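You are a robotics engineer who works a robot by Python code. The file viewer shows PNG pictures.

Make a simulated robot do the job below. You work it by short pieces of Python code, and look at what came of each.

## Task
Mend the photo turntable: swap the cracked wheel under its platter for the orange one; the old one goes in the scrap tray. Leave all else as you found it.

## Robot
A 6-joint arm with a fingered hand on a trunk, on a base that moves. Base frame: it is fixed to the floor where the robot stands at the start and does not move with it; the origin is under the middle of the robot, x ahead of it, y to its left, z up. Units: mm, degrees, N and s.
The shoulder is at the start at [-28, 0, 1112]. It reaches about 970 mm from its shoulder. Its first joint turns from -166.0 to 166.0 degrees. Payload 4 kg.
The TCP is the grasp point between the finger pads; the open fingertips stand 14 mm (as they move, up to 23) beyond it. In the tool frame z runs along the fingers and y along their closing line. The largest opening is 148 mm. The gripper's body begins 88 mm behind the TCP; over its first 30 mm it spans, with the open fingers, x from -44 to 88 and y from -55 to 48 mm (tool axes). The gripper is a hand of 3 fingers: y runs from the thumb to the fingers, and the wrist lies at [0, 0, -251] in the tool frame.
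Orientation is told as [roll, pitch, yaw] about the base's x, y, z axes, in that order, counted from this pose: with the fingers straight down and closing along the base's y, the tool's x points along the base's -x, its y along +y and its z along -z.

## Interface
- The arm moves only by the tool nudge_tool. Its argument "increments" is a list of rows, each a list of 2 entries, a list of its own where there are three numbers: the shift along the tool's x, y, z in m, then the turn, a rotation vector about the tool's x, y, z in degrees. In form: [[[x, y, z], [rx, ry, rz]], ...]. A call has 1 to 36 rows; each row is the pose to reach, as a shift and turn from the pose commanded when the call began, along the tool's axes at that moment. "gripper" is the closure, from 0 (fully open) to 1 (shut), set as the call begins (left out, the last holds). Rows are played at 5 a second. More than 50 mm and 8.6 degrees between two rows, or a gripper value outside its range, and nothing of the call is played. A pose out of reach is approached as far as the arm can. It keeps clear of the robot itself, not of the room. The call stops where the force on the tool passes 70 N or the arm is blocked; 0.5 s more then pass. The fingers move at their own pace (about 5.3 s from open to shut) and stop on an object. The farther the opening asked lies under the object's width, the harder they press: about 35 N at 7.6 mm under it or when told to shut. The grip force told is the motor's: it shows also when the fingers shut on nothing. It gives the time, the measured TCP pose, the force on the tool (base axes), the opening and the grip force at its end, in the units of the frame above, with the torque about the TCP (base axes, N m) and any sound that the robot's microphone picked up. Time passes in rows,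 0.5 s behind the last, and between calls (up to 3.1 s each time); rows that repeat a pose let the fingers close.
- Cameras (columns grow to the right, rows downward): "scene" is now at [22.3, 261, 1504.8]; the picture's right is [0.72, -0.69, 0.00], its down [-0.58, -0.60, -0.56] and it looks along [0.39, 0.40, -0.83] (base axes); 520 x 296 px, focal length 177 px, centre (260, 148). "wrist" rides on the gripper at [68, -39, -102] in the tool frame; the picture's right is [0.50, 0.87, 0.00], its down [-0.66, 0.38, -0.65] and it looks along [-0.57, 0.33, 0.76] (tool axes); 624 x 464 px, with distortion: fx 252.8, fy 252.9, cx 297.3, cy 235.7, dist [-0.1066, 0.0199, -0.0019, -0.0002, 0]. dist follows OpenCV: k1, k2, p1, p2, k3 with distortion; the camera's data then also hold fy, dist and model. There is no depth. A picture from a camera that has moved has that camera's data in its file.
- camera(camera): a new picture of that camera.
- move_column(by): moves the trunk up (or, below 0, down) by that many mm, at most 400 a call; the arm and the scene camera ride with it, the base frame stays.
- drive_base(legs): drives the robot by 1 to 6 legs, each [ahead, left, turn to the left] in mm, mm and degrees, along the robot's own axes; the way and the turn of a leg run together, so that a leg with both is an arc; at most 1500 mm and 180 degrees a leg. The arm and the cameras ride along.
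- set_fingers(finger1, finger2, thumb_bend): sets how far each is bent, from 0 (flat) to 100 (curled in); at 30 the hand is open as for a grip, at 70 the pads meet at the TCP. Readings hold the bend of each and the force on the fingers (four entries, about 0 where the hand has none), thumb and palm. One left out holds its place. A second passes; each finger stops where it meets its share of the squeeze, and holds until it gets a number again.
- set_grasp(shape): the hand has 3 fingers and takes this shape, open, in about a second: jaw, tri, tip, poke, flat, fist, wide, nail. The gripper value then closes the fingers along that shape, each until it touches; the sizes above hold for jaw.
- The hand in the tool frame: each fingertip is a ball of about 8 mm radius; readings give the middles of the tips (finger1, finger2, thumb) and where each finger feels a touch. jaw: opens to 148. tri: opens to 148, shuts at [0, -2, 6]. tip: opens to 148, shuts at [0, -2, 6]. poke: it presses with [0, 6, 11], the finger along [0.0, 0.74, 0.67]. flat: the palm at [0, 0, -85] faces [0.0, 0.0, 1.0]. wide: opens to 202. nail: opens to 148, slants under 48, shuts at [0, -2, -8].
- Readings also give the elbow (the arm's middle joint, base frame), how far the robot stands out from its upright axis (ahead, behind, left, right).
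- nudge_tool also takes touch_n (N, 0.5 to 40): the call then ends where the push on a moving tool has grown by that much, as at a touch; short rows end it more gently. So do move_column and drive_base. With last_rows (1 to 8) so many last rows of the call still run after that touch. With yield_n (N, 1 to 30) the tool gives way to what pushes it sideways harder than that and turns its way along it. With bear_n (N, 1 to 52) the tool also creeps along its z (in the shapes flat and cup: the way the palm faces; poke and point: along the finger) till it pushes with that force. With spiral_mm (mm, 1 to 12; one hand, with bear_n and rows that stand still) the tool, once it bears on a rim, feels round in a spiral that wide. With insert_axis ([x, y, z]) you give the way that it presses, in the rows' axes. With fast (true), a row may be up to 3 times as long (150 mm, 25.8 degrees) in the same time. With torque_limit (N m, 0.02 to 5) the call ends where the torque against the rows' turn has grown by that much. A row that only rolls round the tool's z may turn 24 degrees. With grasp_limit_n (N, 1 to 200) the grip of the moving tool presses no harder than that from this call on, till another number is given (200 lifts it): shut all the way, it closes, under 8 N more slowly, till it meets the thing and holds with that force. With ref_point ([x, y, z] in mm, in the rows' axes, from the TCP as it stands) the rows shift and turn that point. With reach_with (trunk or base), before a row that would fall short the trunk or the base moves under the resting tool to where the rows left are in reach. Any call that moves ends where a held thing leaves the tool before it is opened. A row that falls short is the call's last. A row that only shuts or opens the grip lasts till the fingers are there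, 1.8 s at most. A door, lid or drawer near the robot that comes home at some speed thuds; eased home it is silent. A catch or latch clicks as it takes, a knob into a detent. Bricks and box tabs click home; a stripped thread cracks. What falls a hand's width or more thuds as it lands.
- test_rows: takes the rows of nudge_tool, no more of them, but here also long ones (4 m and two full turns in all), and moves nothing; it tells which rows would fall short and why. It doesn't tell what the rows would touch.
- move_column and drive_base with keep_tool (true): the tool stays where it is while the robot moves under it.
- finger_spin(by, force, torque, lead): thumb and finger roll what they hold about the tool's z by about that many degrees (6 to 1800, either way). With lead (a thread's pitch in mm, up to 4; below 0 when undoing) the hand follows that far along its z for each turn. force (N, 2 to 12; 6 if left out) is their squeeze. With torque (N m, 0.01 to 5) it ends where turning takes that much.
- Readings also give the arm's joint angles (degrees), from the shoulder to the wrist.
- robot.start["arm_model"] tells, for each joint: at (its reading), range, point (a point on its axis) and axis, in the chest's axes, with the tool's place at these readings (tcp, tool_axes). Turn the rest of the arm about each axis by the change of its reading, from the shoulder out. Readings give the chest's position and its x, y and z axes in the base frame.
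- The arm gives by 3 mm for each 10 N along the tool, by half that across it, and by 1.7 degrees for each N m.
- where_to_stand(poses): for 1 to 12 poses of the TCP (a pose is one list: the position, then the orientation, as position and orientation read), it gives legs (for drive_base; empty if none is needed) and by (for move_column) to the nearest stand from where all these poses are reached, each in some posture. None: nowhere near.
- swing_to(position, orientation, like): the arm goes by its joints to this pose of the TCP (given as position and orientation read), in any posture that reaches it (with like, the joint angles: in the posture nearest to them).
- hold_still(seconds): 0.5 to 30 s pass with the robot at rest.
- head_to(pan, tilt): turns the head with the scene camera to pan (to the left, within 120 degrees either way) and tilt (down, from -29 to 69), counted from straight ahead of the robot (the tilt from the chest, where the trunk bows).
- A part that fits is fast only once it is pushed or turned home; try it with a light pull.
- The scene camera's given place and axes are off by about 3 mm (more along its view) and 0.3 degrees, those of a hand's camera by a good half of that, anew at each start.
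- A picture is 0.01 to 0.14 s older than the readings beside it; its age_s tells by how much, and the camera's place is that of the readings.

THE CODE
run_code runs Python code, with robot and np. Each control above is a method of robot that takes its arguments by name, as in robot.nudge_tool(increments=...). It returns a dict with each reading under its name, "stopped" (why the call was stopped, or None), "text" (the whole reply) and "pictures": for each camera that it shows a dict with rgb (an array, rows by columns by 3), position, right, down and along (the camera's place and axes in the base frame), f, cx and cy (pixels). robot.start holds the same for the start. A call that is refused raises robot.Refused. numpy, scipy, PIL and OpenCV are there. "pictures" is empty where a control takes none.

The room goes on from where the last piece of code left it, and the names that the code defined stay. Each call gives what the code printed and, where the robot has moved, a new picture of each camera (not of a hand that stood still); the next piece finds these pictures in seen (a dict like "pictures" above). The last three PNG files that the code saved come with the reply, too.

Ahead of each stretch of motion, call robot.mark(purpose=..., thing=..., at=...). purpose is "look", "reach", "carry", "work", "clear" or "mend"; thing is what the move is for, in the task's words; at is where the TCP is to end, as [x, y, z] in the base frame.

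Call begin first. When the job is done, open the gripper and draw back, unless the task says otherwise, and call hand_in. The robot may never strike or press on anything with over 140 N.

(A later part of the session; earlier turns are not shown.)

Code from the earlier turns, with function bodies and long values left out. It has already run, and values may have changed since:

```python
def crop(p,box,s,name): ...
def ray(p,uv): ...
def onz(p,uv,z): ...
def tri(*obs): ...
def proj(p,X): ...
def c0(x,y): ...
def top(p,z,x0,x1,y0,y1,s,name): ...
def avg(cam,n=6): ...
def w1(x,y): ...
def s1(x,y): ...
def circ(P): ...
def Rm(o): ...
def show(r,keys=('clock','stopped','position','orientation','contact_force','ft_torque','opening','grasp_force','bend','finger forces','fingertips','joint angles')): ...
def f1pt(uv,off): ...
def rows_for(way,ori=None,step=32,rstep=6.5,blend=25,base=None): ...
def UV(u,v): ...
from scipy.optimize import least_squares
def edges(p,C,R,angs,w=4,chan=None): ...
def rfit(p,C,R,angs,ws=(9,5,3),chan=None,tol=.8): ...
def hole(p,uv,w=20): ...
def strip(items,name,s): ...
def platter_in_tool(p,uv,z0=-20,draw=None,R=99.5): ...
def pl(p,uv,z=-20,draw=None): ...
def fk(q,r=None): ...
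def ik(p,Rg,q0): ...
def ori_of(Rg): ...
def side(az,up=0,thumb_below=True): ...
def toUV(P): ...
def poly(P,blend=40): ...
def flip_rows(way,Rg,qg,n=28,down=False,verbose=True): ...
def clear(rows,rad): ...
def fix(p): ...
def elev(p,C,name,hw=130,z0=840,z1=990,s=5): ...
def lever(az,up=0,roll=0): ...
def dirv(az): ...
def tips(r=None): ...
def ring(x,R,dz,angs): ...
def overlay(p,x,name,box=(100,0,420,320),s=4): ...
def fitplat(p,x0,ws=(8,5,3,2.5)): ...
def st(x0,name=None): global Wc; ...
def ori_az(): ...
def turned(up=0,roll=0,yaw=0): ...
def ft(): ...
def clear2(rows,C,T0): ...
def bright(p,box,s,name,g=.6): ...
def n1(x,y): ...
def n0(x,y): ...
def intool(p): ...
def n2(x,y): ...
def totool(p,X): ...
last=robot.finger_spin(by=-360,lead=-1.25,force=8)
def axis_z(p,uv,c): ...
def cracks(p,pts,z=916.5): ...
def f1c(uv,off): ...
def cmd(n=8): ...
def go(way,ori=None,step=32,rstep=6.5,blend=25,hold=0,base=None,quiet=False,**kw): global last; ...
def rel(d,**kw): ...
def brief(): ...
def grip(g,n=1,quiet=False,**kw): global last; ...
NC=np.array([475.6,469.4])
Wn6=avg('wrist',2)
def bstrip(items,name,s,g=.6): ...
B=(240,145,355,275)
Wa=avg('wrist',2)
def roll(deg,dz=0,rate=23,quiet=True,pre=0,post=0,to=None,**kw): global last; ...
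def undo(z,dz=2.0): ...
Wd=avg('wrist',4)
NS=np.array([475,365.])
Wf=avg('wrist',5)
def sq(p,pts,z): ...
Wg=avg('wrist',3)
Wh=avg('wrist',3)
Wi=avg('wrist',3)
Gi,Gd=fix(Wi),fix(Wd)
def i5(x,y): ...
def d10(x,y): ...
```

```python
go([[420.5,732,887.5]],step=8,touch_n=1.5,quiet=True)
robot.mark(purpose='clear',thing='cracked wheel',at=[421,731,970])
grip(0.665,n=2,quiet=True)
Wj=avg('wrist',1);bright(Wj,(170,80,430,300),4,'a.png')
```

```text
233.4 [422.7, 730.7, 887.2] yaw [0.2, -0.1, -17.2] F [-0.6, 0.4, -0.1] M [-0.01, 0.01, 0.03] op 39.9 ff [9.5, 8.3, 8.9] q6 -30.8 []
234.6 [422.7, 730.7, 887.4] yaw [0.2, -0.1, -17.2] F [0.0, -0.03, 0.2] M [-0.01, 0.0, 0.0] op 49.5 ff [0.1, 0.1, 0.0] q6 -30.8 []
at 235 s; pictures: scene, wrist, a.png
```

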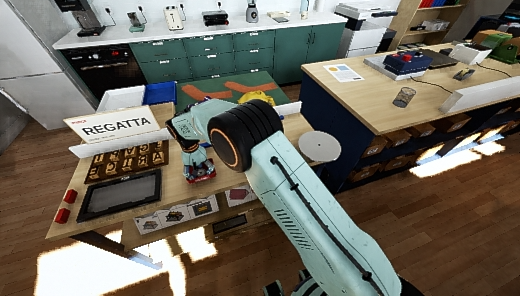

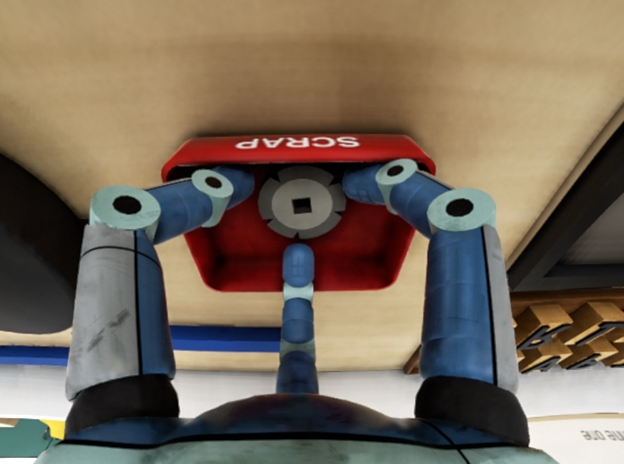

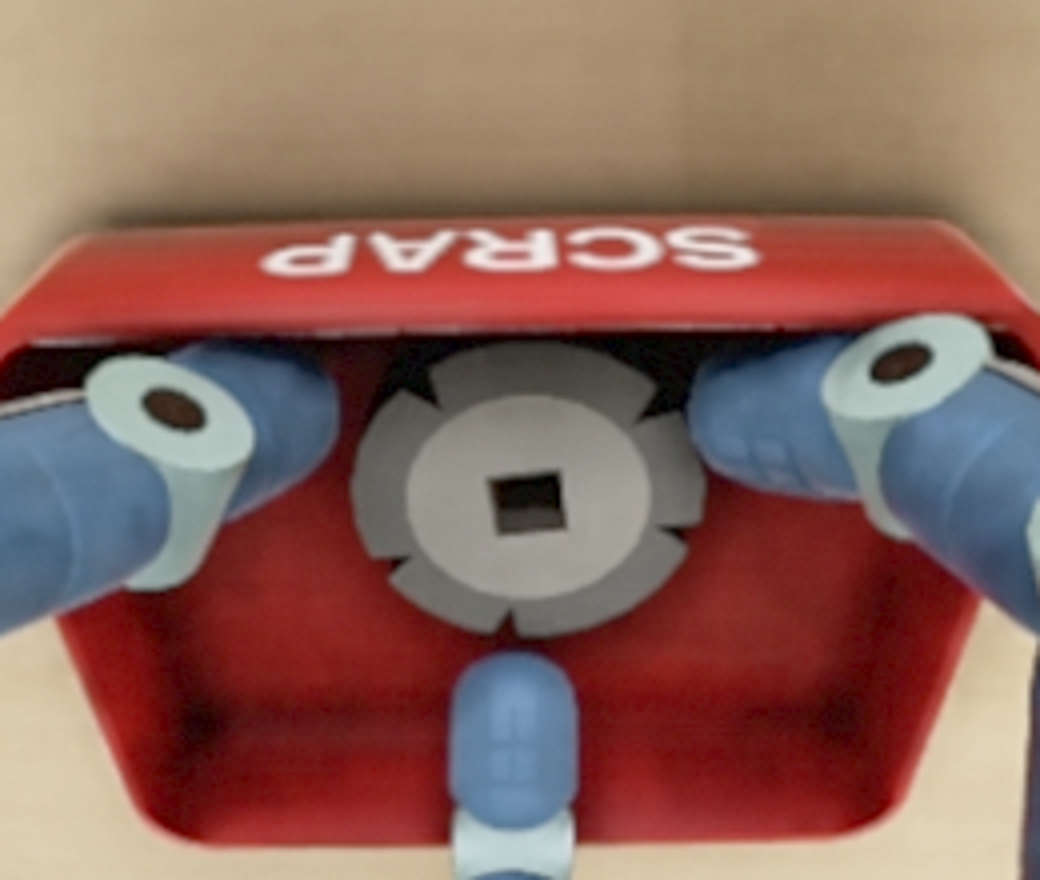

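```python
OW=np.array([577.,331.])
go([[420.5,732,925]],step=20,quiet=True)
robot.mark(purpose='reach',thing='orange wheel',at=[577,331,874])
go([[430,705,985],[560,380,985],[*OW,950],[*OW,910]],[0,0,29],step=32,blend=40,gripper=0.58,quiet=True)
Wk=avg('wrist',4);bright(Wk,(240,125,360,235),10,'a.png',g=1)
```

```text
235.9 [420.3, 733.1, 924.1] yaw [0.3, -0.1, -17.2] F [-0.2, 0.4, -0.4] M [-0.01, 0.01, 0.01] op 49.4 ff [0.0, 0.0, 0.0] q6 -30.8 []
239.9 [576.3, 331.0, 909.8] yaw [0.0, -0.1, 28.8] F [-0.2, -0.8, -0.2] M [0.0, 0.02, 0.01] op 61.8 ff [0.1, 0.0, 0.0] q6 -119.9 []
at 240 s; pictures: scene, wrist, a.png
```

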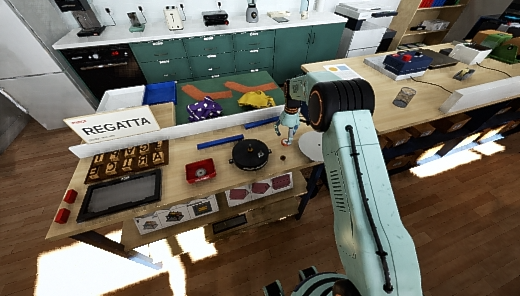

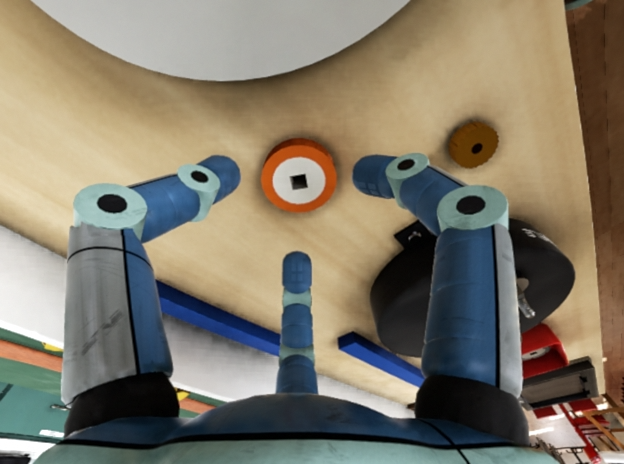

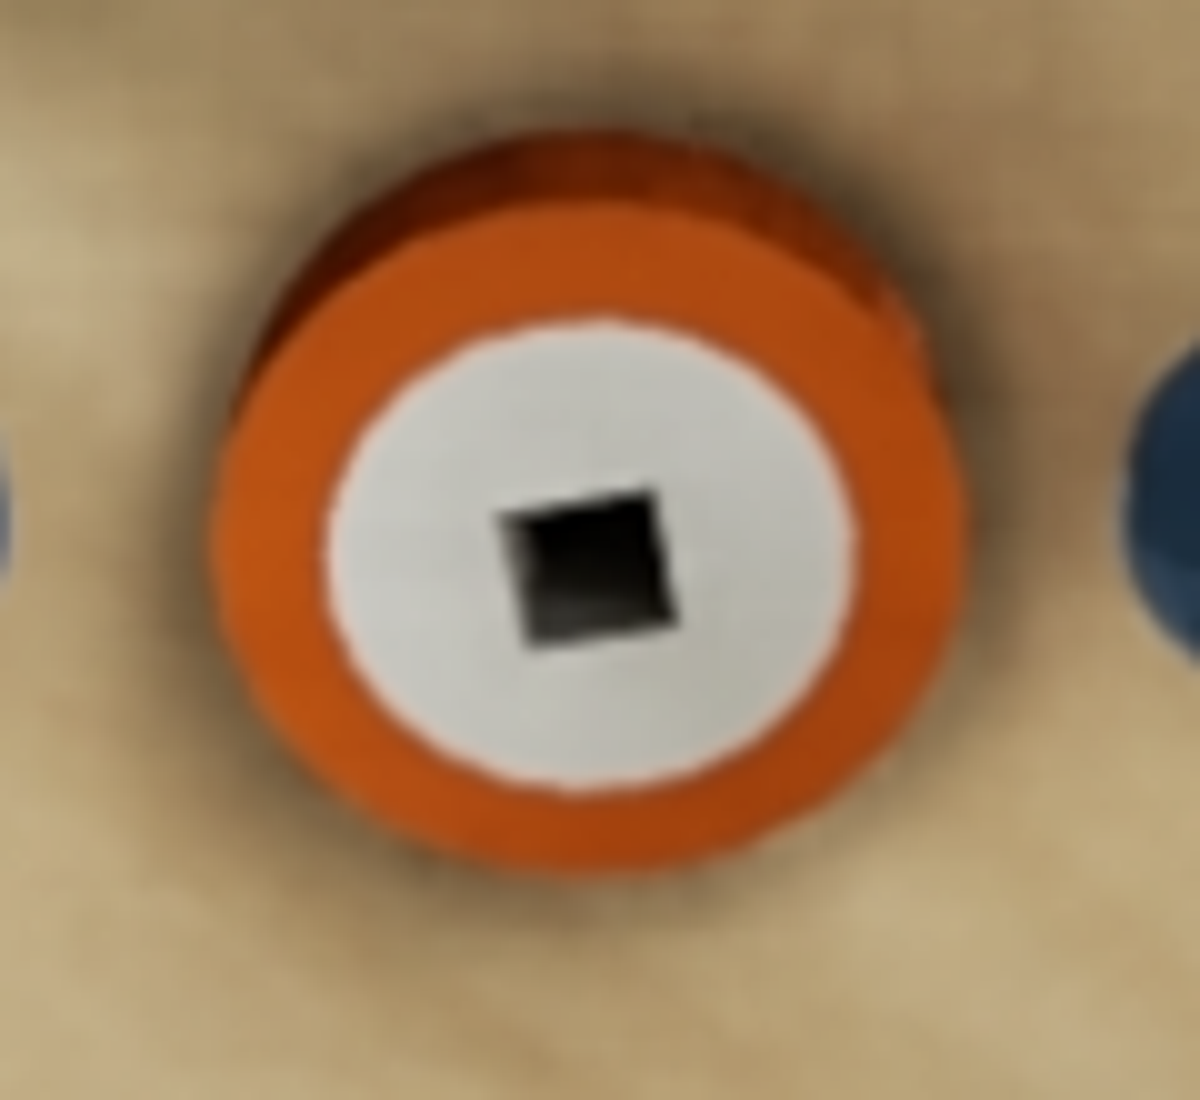

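```python
c,s_,a_=sq(fix(Wk),[(240+x/10,125+y/10) for x,y in [(495,514),(656,486),(683,627),(527,653)]],872);print(c,s_,a_)
print('nut',onz(fix(Wk),(477,149),871),onz(fix(Wf),(154,141),871))
go([[*c,885],[*c,874.3]],step=8,touch_n=1.5,quiet=True)
if last['stopped']: rel([0,0,.8],quiet=True)
grip(1,n=2,grasp_limit_n=10)
Wl=avg('wrist',3);bstrip([(Wg,B),(Wl,B)],'a.png',6,g=.8)
```

```text
[575.15 330.83] 9.8 69.7
nut [473.73 365.15 871.  ] [472.87 362.57 871.  ]
242.3 [575.8, 330.4, 875.6] yaw [0.0, -0.1, 28.8] F [-0.3, -0.6, -0.1] M [-0.03, -0.01, 0.04] op 61.6 ff [0.2, 0.0, 0.1] q6 -119.9 ["stopped in row 7: the force on the tool changed by as much as was asked; the commanded pose now lies on the row's line, as far along as the tool got"]
242.8 [575.8, 331.0, 876.7] yaw [-0.1, -0.1, 28.8] F [0.2, -0.4, -0.1] M [0.0, -0.02, -0.03] op 62.0 ff [0.0, 0.1, 0.0] q6 -119.9 []
clock: 244.4
position: [575.8, 331.0, 876.5]
orientation: [-0.1, -0.1, 28.8]
contact_force: [-0.5, 0.8, -0.4]
mean force: [0.11, -0.12, 0.07]
ft_torque: [0.0, 0.0, 0.01]
opening: 41.4
grasp_force: 9.7
shape: tip
bend: [59.0, 59.0, 59.0]
finger forces: [9.0, 9.2, 0.0, 0.0, 8.7, 0.0]
fingertips: [[24.0, 14.1, 5.2], [-25.2, 14.5, 6.5], [-0.1, -27.6, 6.1]]
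touch: [[19.0, 11.8, 6.1], [-20.4, 11.2, 6.6], [-0.2, -22.5, 5.8]]
joint angles: [12.7, 48.8, 0.0, 66.4, 2.2, 56.6, -119.9]
joints allow a turn about the tool's z of: [290.0, -50.0]
--
at 244 s; pictures: scene, wrist, a.png
```

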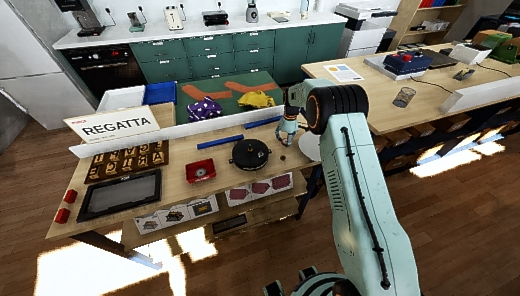

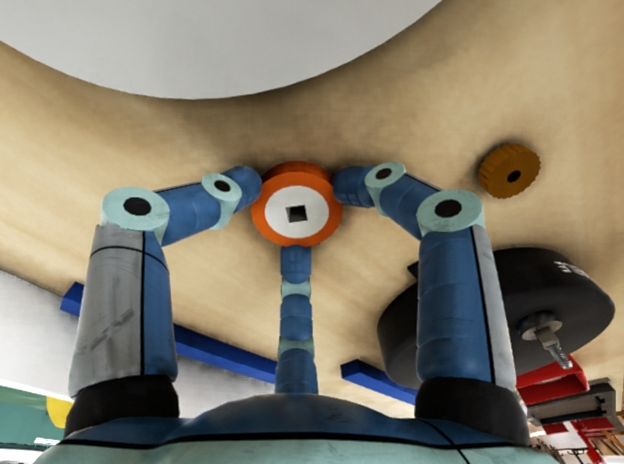

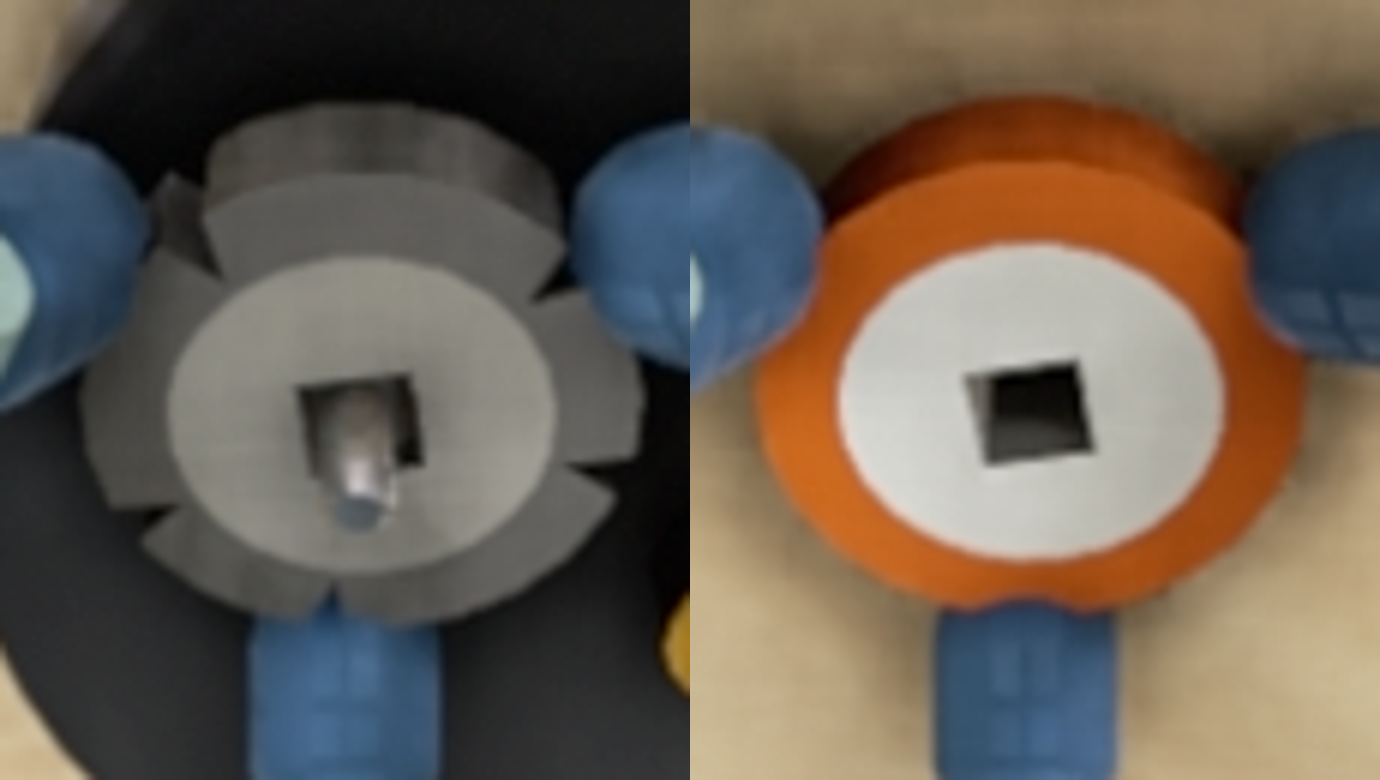

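```python
bright(Wl,(515,300,585,380),14,'b.png')
robot.mark(purpose='carry',thing='orange wheel',at=[475.6,469.4,921])
go([[*c,955],[NC[0]+10,NC[1]-20,958],[*NC,949]],[0,0,-27.5],step=22,blend=30,quiet=True)
Wm=avg('wrist',4);bstrip([(Wh,B),(Wm,B)],'a.png',6,g=.7)
```

```text
247.4 [475.2, 469.4, 949.1] yaw [-0.1, 0.1, -27.5] F [0.3, -0.1, 0.2] M [0.0, -0.02, 0.0] op 41.4 ff [9.4, 9.2, 8.3] q6 -47.8 []
at 247 s; pictures: scene, wrist, b.png, a.png
```

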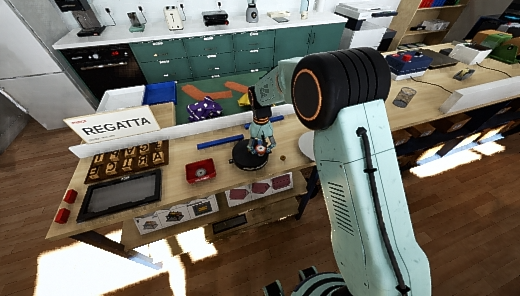

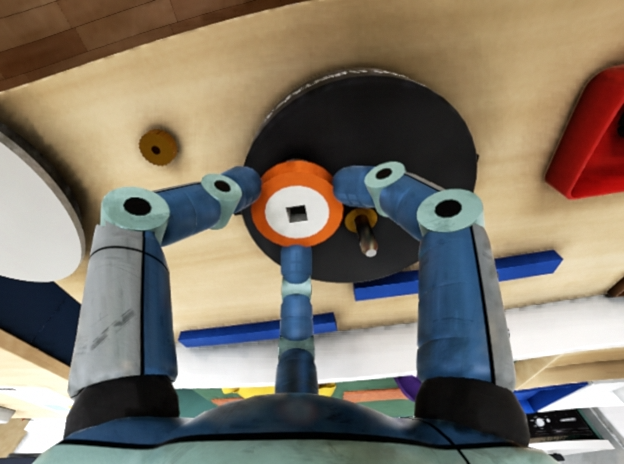

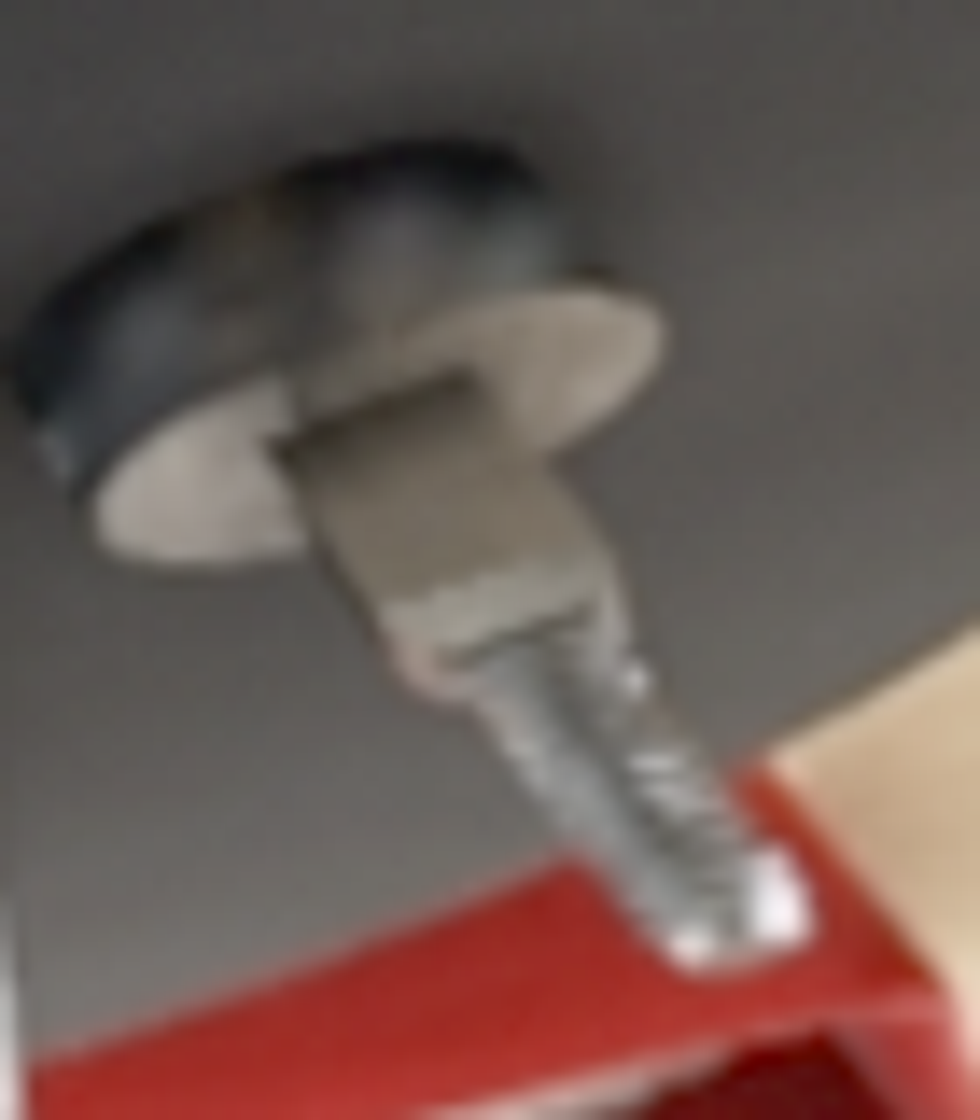

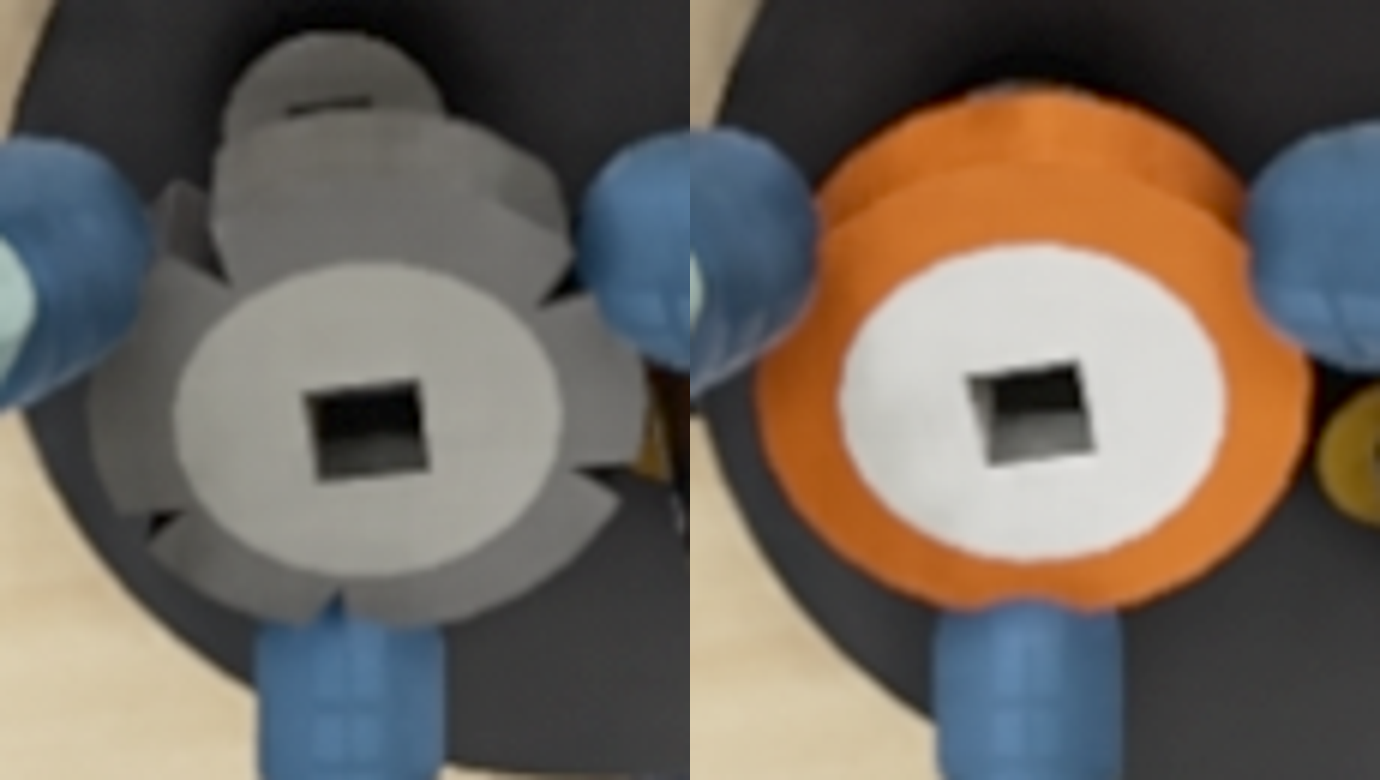

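```python
def b6(x,y): return (240+x/6,145+y/6)
print(sq(fix(Wm),[b6(x-690,y) for x,y in [(964,374),(1081,359),(1099,452),(988,467)]],945))
go([[*NC,918]],step=3,touch_n=3)
Wn=avg('wrist',4);bstrip([(Wg,B),(Wn,B)],'a.png',6,g=.7)
```

```text
(array([473.76, 468.91]), 9.68, 12.5)
clock: 250.2
position: [476.0, 469.5, 925.0]
orientation: [-0.1, 0.3, -27.3]
contact_force: [-2.7, -1.2, -1.1]
ft_torque: [-0.03, 0.04, -0.01]
opening: 41.3
grasp_force: 10.2
shape: tip
bend: [59.0, 59.0, 59.0]
finger forces: [9.9, 7.9, 0.0, 0.0, 9.7, 0.0]
fingertips: [[25.1, 14.0, 6.0], [-25.2, 14.5, 6.5], [-0.1, -27.6, 6.1]]
touch: [[19.5, 10.6, 6.0], [-19.8, 11.0, 5.6], [-0.3, -23.0, 6.3]]
joint angles: [-1.8, 32.9, 0.0, 88.9, -0.3, 50.3, -47.9]
joints allow a turn about the tool's z of: [220.0, -120.0]
stopped in row 11: the force on the tool changed by as much as was asked; the commanded pose now lies on the row's line, as far along as the tool got
--
at 250 s; pictures: scene, wrist, a.png
```

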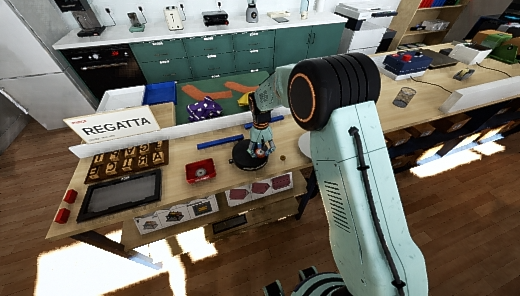

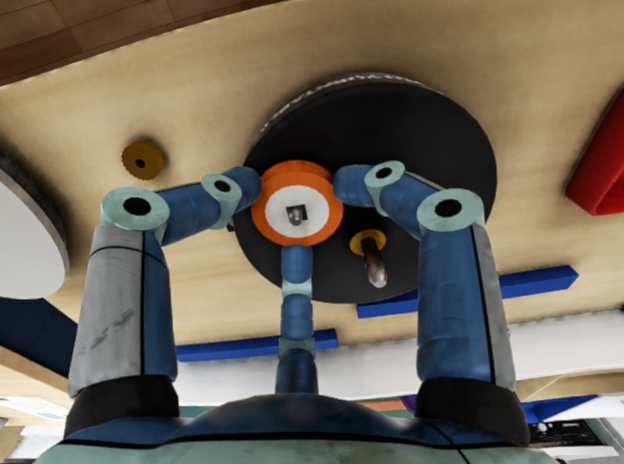

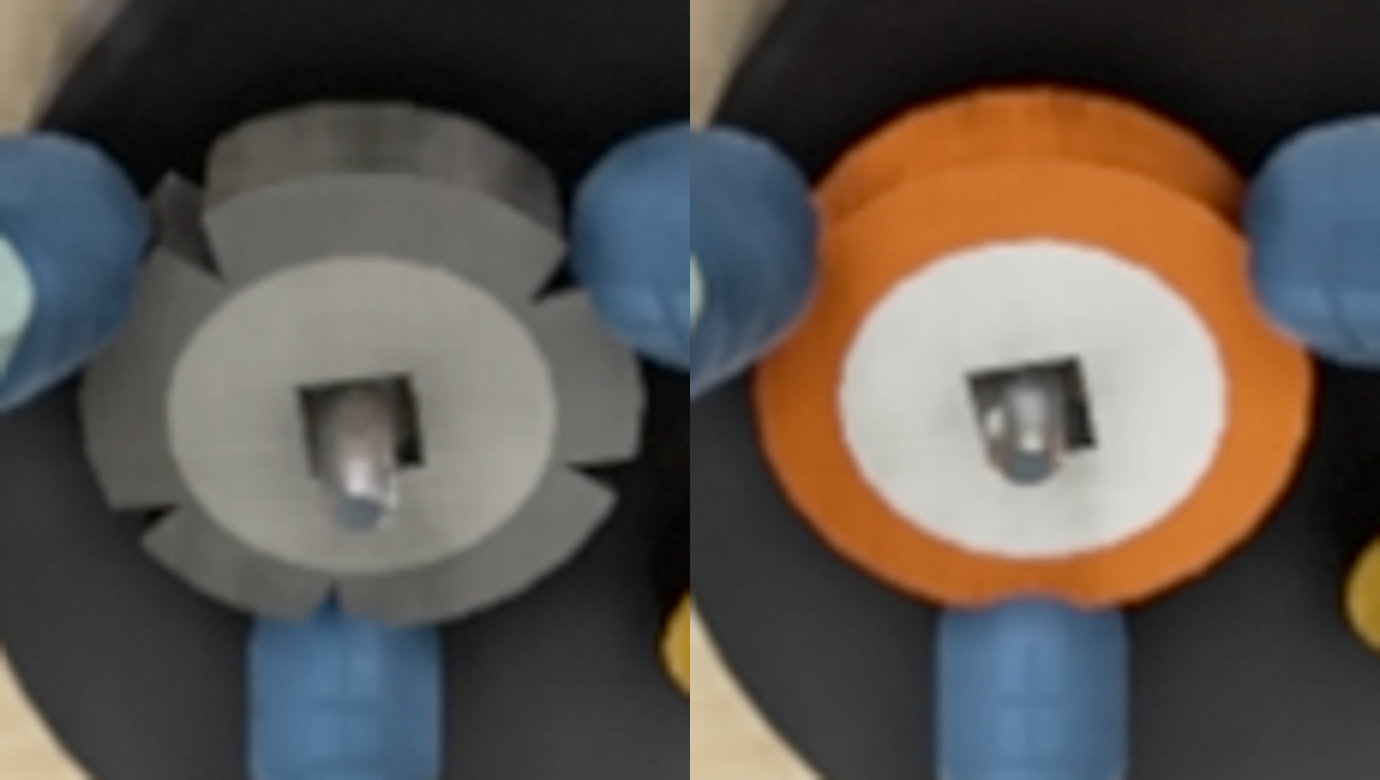

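```python
robot.mark(purpose='work',thing='orange wheel',at=[475,469,921])
rel([[-.8,-.3,-1],[-.8,-.3,-7.5]],step=1.5,blend=1,touch_n=7,hold=1)
Wn=avg('wrist',4);bstrip([(Wg,B),(Wn,B)],'a.png',6,g=.7);print(cmd(4))
```

```text
clock: 252.4
position: [474.7, 468.5, 921.6]
orientation: [-0.1, 0.2, -27.2]
contact_force: [-1.2, -0.3, 1.3]
ft_torque: [-0.01, 0.01, 0.02]
opening: 41.6
grasp_force: 9.7
shape: tip
bend: [59.0, 59.0, 59.0]
finger forces: [9.6, 9.8, 0.0, 0.0, 9.1, 0.0]
fingertips: [[23.7, 14.9, 6.0], [-25.2, 14.5, 6.5], [0.3, -27.7, 4.2]]
touch: [[18.4, 12.1, 5.8], [-21.1, 11.1, 6.1], [-0.5, -21.7, 4.3]]
joint angles: [-1.8, 33.0, 0.0, 89.3, -0.3, 49.5, -48.0]
joints allow a turn about the tool's z of: [220.0, -120.0]
stopped in row 9: the force on the tool changed by as much as was asked; the commanded pose now lies on the row's line, as far along as the tool got
--
{'position': array([475.41, 469.25, 921.01]), 'orientation': array([  0.28,  -0.09, -27.4 ])}
at 252 s; pictures: scene, wrist, a.png
```

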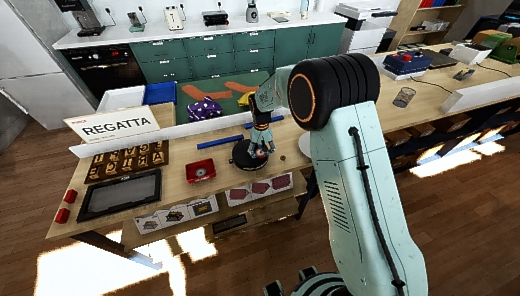

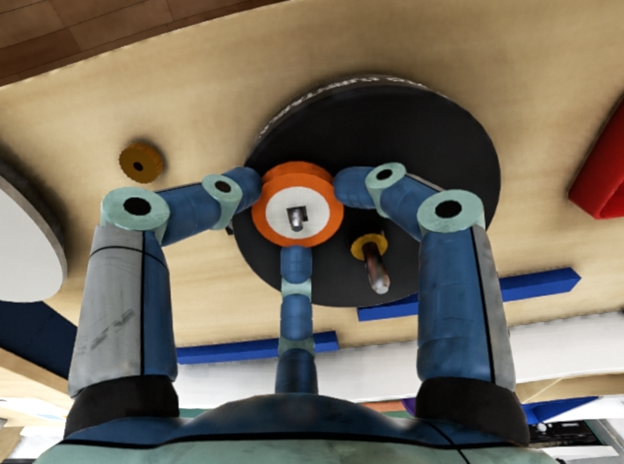

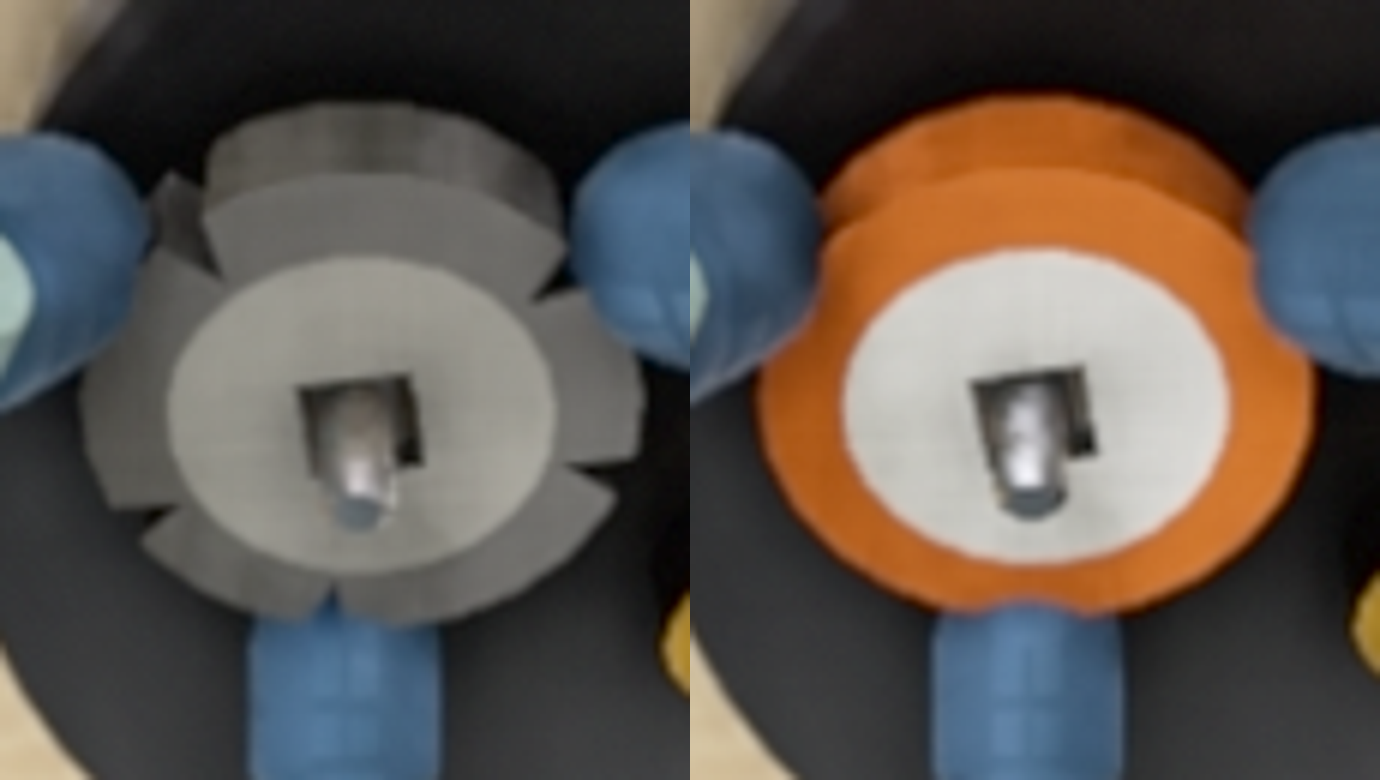

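```python
robot.mark(purpose='clear',thing='orange wheel',at=[475,469,960])
grip(0.63,n=2,quiet=True)
robot.mark(purpose='reach',thing='thumb nut',at=[475,365,875])
go([[*NC,962],[*NS,962],[*NS,900]],[0,0,28],step=24,rstep=7,blend=25,quiet=True)
Wo=avg('wrist',3);bstrip([(Wo,B)],'a.png',8)
h=hole(Wo,(297,190),9);print(h,onz(fix(Wo),h,870))
```

```text
253.6 [474.8, 468.5, 921.1] yaw [-0.1, 0.2, -27.3] F [-0.07, -0.26, 0.76] M [0.01, 0.01, 0.01] op 55.4 ff [0.0, 0.1, 0.1] q6 -48.0 []
256.0 [476.4, 365.1, 901.0] yaw [0.5, 0.0, 28.0] F [-0.2, 0.5, 0.2] M [0.02, 0.0, 0.0] op 55.4 ff [0.0, 0.1, 0.0] q6 -116.0 []
Traceback (most recent call last):
  File "code80", line 7, in <module>
    h=hole(Wo,(297,190),9);print(h,onz(fix(Wo),h,870))
  File "code16", line 14, in hole
    c=max(cv2.findContours(m,0,1)[0],key=cv2.contourArea);M=cv2.moments(cv2.convexHull(c));return (x-w+M['m10']/M['m00']+.5,y-w+M['m01']/M['m00']+.5)
ValueError: max() iterable argument is empty
at 256 s; pictures: scene, wrist, a.png
```

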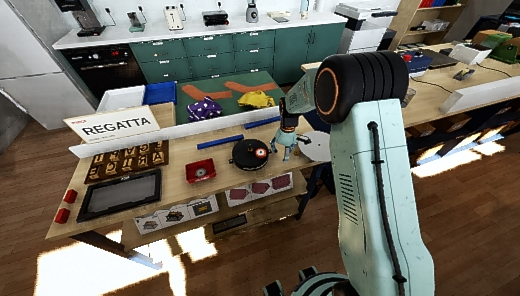

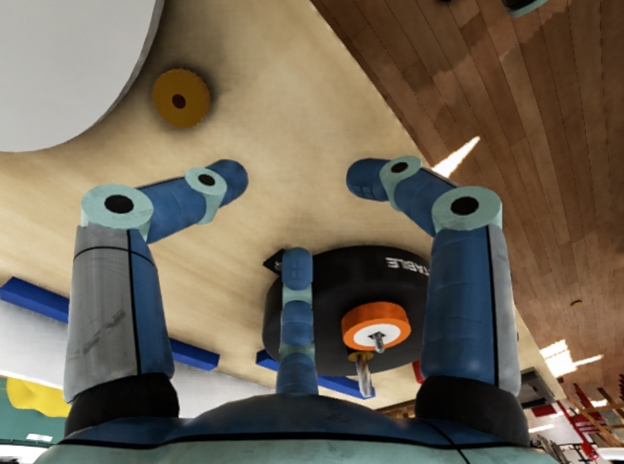

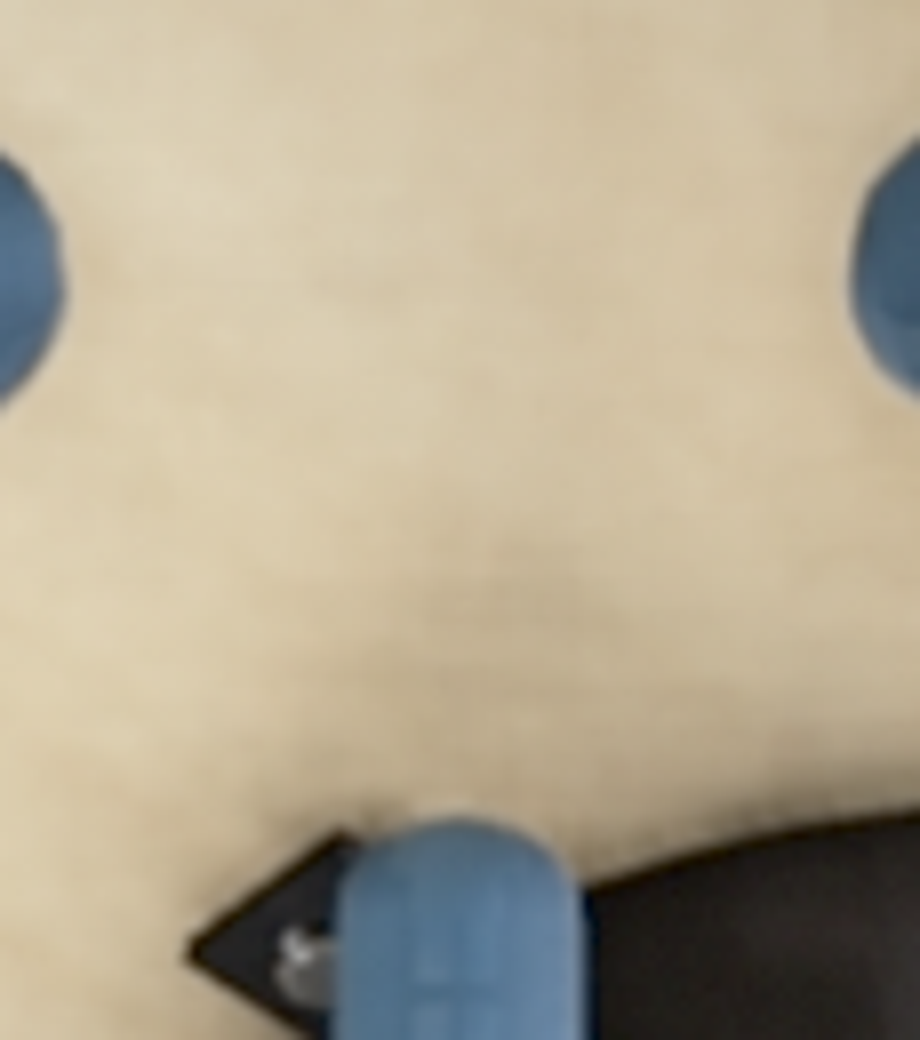

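```python
Go=fix(Wo);print(Go['position'],Go['along'])
print('nut',onz(Go,(179,101),870),'stud',onz(Go,(380,349),928),'platter',circ([onz(Go,q,891) for q in [(164,5),(150,55),(120,100),(80,135),(20,152)]])[:2])
print('before',onz(fix(Wn),(138,166),870),onz(fix(Wm),(156,150),870),onz(fix(Wl),(514,176),870),'platter',circ([onz(fix(Wn),q,891) for q in [(5,160),(35,205),(58,255),(52,290),(20,301)]])[:2])
So=avg('scene',4);crop(So,(220,90,350,190),9,'a.png');print(proj(So,[[475,365,870],last['position']]));print(last['text'])
```

```text
[ 435.71  300.95 1001.36] [ 0.35  0.56 -0.75]
nut [498.5  293.87 870.  ] stud [475.84 470.43 928.  ] platter (array([515.13, 173.62]), np.float64(106.83))
before [473.05 364.19 870.  ] [473.67 363.18 870.  ] [472.21 366.03 870.  ] platter (array([480.97, 156.97]), np.float64(137.13))
[[284.1  156.9 ]
 [284.71 152.39]]
clock: 256.0
position: [476.4, 365.1, 901.0]
orientation: [0.5, 0.0, 28.0]
contact_force: [-0.2, 0.5, 0.2]
ft_torque: [0.02, 0.0, 0.0]
opening: 55.4
grasp_force: 0.1
shape: tip
bend: [55.0, 55.0, 55.0]
finger forces: [0.0, 0.1, 0.1, 0.1, 0.0, 0.0]
fingertips: [[30.5, 18.0, 5.5], [-30.9, 17.7, 5.6], [-0.6, -35.2, 4.8]]
joint angles: [9.2, 33.0, 0.0, 93.8, 2.3, 45.2, -116.0]
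elbow: [205.2, 353.1, 1370.3]
joints allow a turn about the tool's z of: [280.0, -50.0]
trunk travel left (down, up): [-263.0, 54.0]
robot x, y, heading: [-40.5, 334.2, 12.6]
stands out: [569.0, 286.0, 354.0, 260.0]
chest position: [-97.4, 322.1, 1116.9]
chest axes: [[0.9653, 0.2179, -0.1441], [-0.2202, 0.9755, 0.0], [0.1406, 0.0317, 0.9896]]
head pan, tilt: [-18.1, 48.0]
at 256 s; pictures: a.png
```

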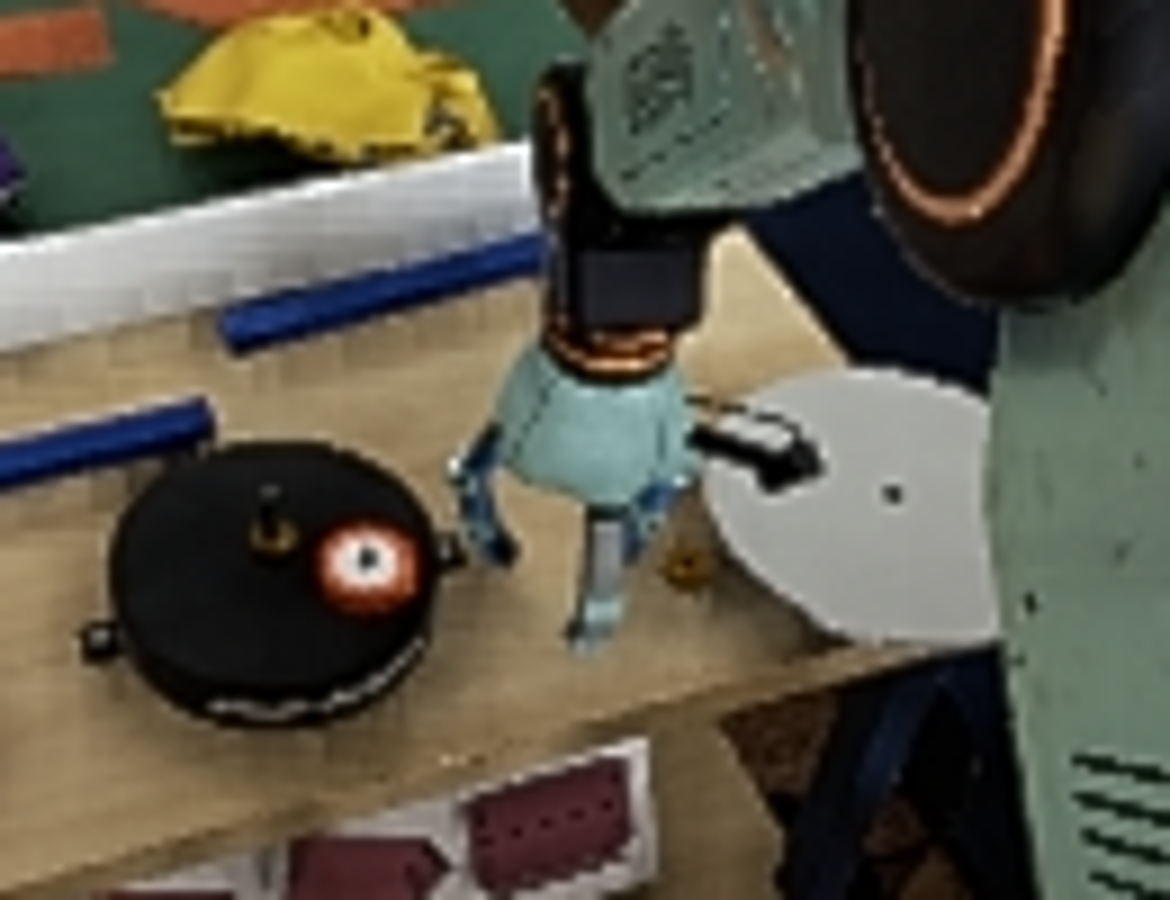

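```python
h=hole(Wo,(179,101),12);N2=onz(Go,h,870);print(h,N2)
e=edges(Go,np.array([517,180.4,891]),99.7,np.arange(65,130,3),w=6);P=np.array([onz(Go,q,891) for q in e])
s=least_squares(lambda x:np.linalg.norm(P[:,:2]-x,axis=1)-99.7,[517,180],loss='cauchy');Pc=s.x;print(Pc,abs(s.fun).max(),np.linalg.norm(Pc-N2[:2]),np.degrees(np.arctan2(*(Pc-N2[:2])[::-1])))
bright(Wo,(100,40,240,160),8,'a.png')
print(rfit(Go,N2,13,np.arange(-80,80,10),ws=(4,2),chan=[0,.3,1])[:2])
```

```text
(179.05238095238096, 101.44047619047619) [498.64 294.03 870.  ]
[518.74 179.55] 0.1356163257143237 116.23197199280379 -80.03968479099274
(array([499.01, 294.33, 870.  ]), np.float64(12.683269845642098))
at 256 s; pictures: a.png
```

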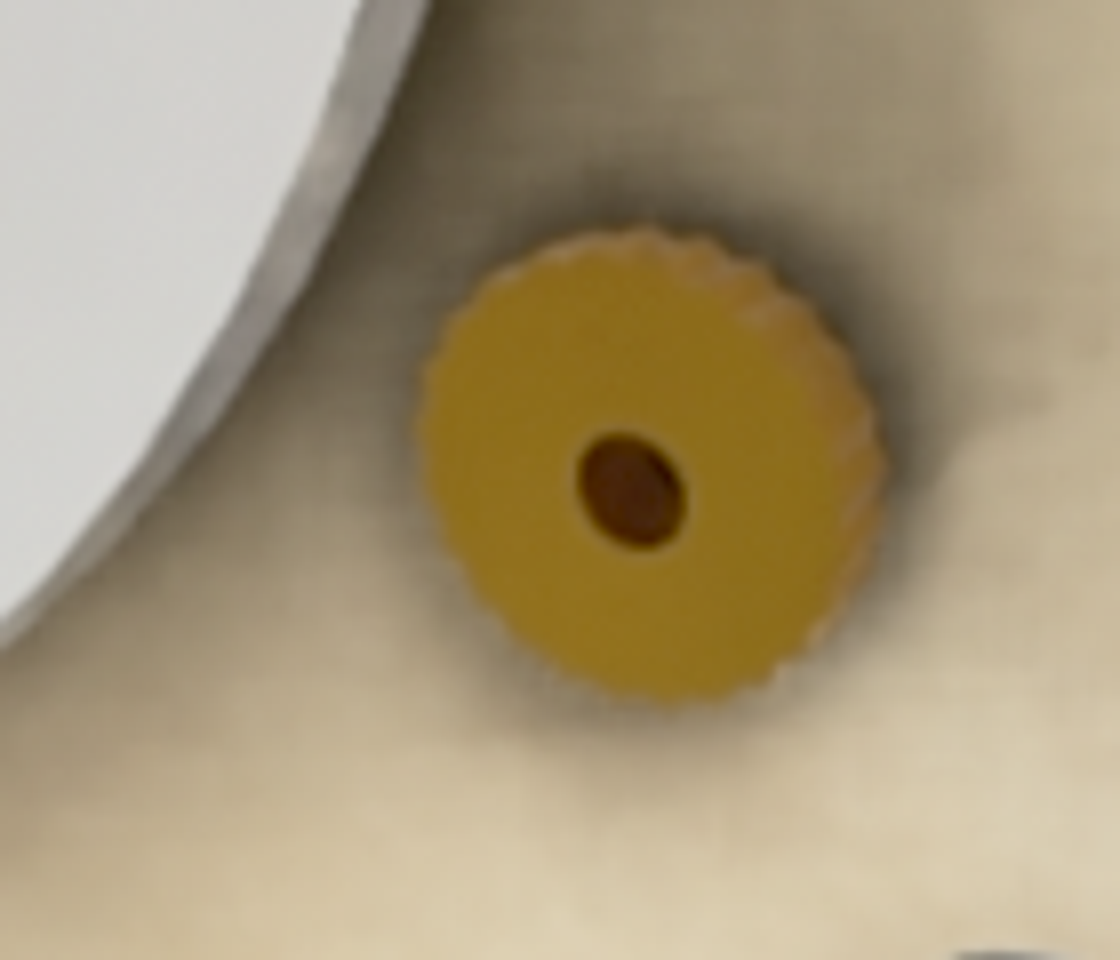

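```python
N2=np.array([498.9,294.2]);aw=dirv(100)[:2];H=N2+9.5*aw
robot.mark(purpose='reach',thing='thumb nut',at=[*H,875])
go([[*H,906]],[0,0,70],step=20,gripper=0.715,quiet=True)
Wp=avg('wrist',2);uv=proj(fix(Wp),[*N2,870])[0];h=hole(Wp,uv,12);n=onz(fix(Wp),h,870);print(n,totool(fix(Wp),n))
H=n[:2]+9.5*aw+[.3,.3]
go([[*H,895],[*H,874.5]],step=5,touch_n=1.5)
Wp=avg('wrist',2);bright(Wp,(200,110,400,280),6,'a.png')
```

```text
258.0 [498.0, 302.8, 906.4] yaw [0.2, -0.1, 69.9] F [0.2, 0.0, -0.2] M [-0.01, 0.02, 0.01] op 42.2 ff [0.1, 0.0, 0.0] q6 -164.8 []
[497.89 295.63 870.  ] [ 7.75 -3.18 35.56]
clock: 260.1
position: [497.5, 305.5, 874.8]
orientation: [0.1, 0.0, 69.8]
contact_force: [0.2, -0.3, 0.8]
ft_torque: [-0.01, 0.01, -0.03]
opening: 42.2
grasp_force: 0.1
shape: tip
bend: [58.0, 59.0, 58.0]
finger forces: [0.6, 0.1, 0.1, 0.1, 0.1, 0.0]
fingertips: [[24.8, 14.6, 6.4], [-25.1, 15.0, 6.2], [0.2, -28.2, 5.6]]
touch: [[25.3, 13.7, 15.4], -, -]
joint angles: [15.3, 38.1, 0.0, 89.0, 3.2, 45.0, -164.5]
joints allow a turn about the tool's z of: [330.0, 0.0]
--
at 260 s; pictures: scene, wrist, a.png
```

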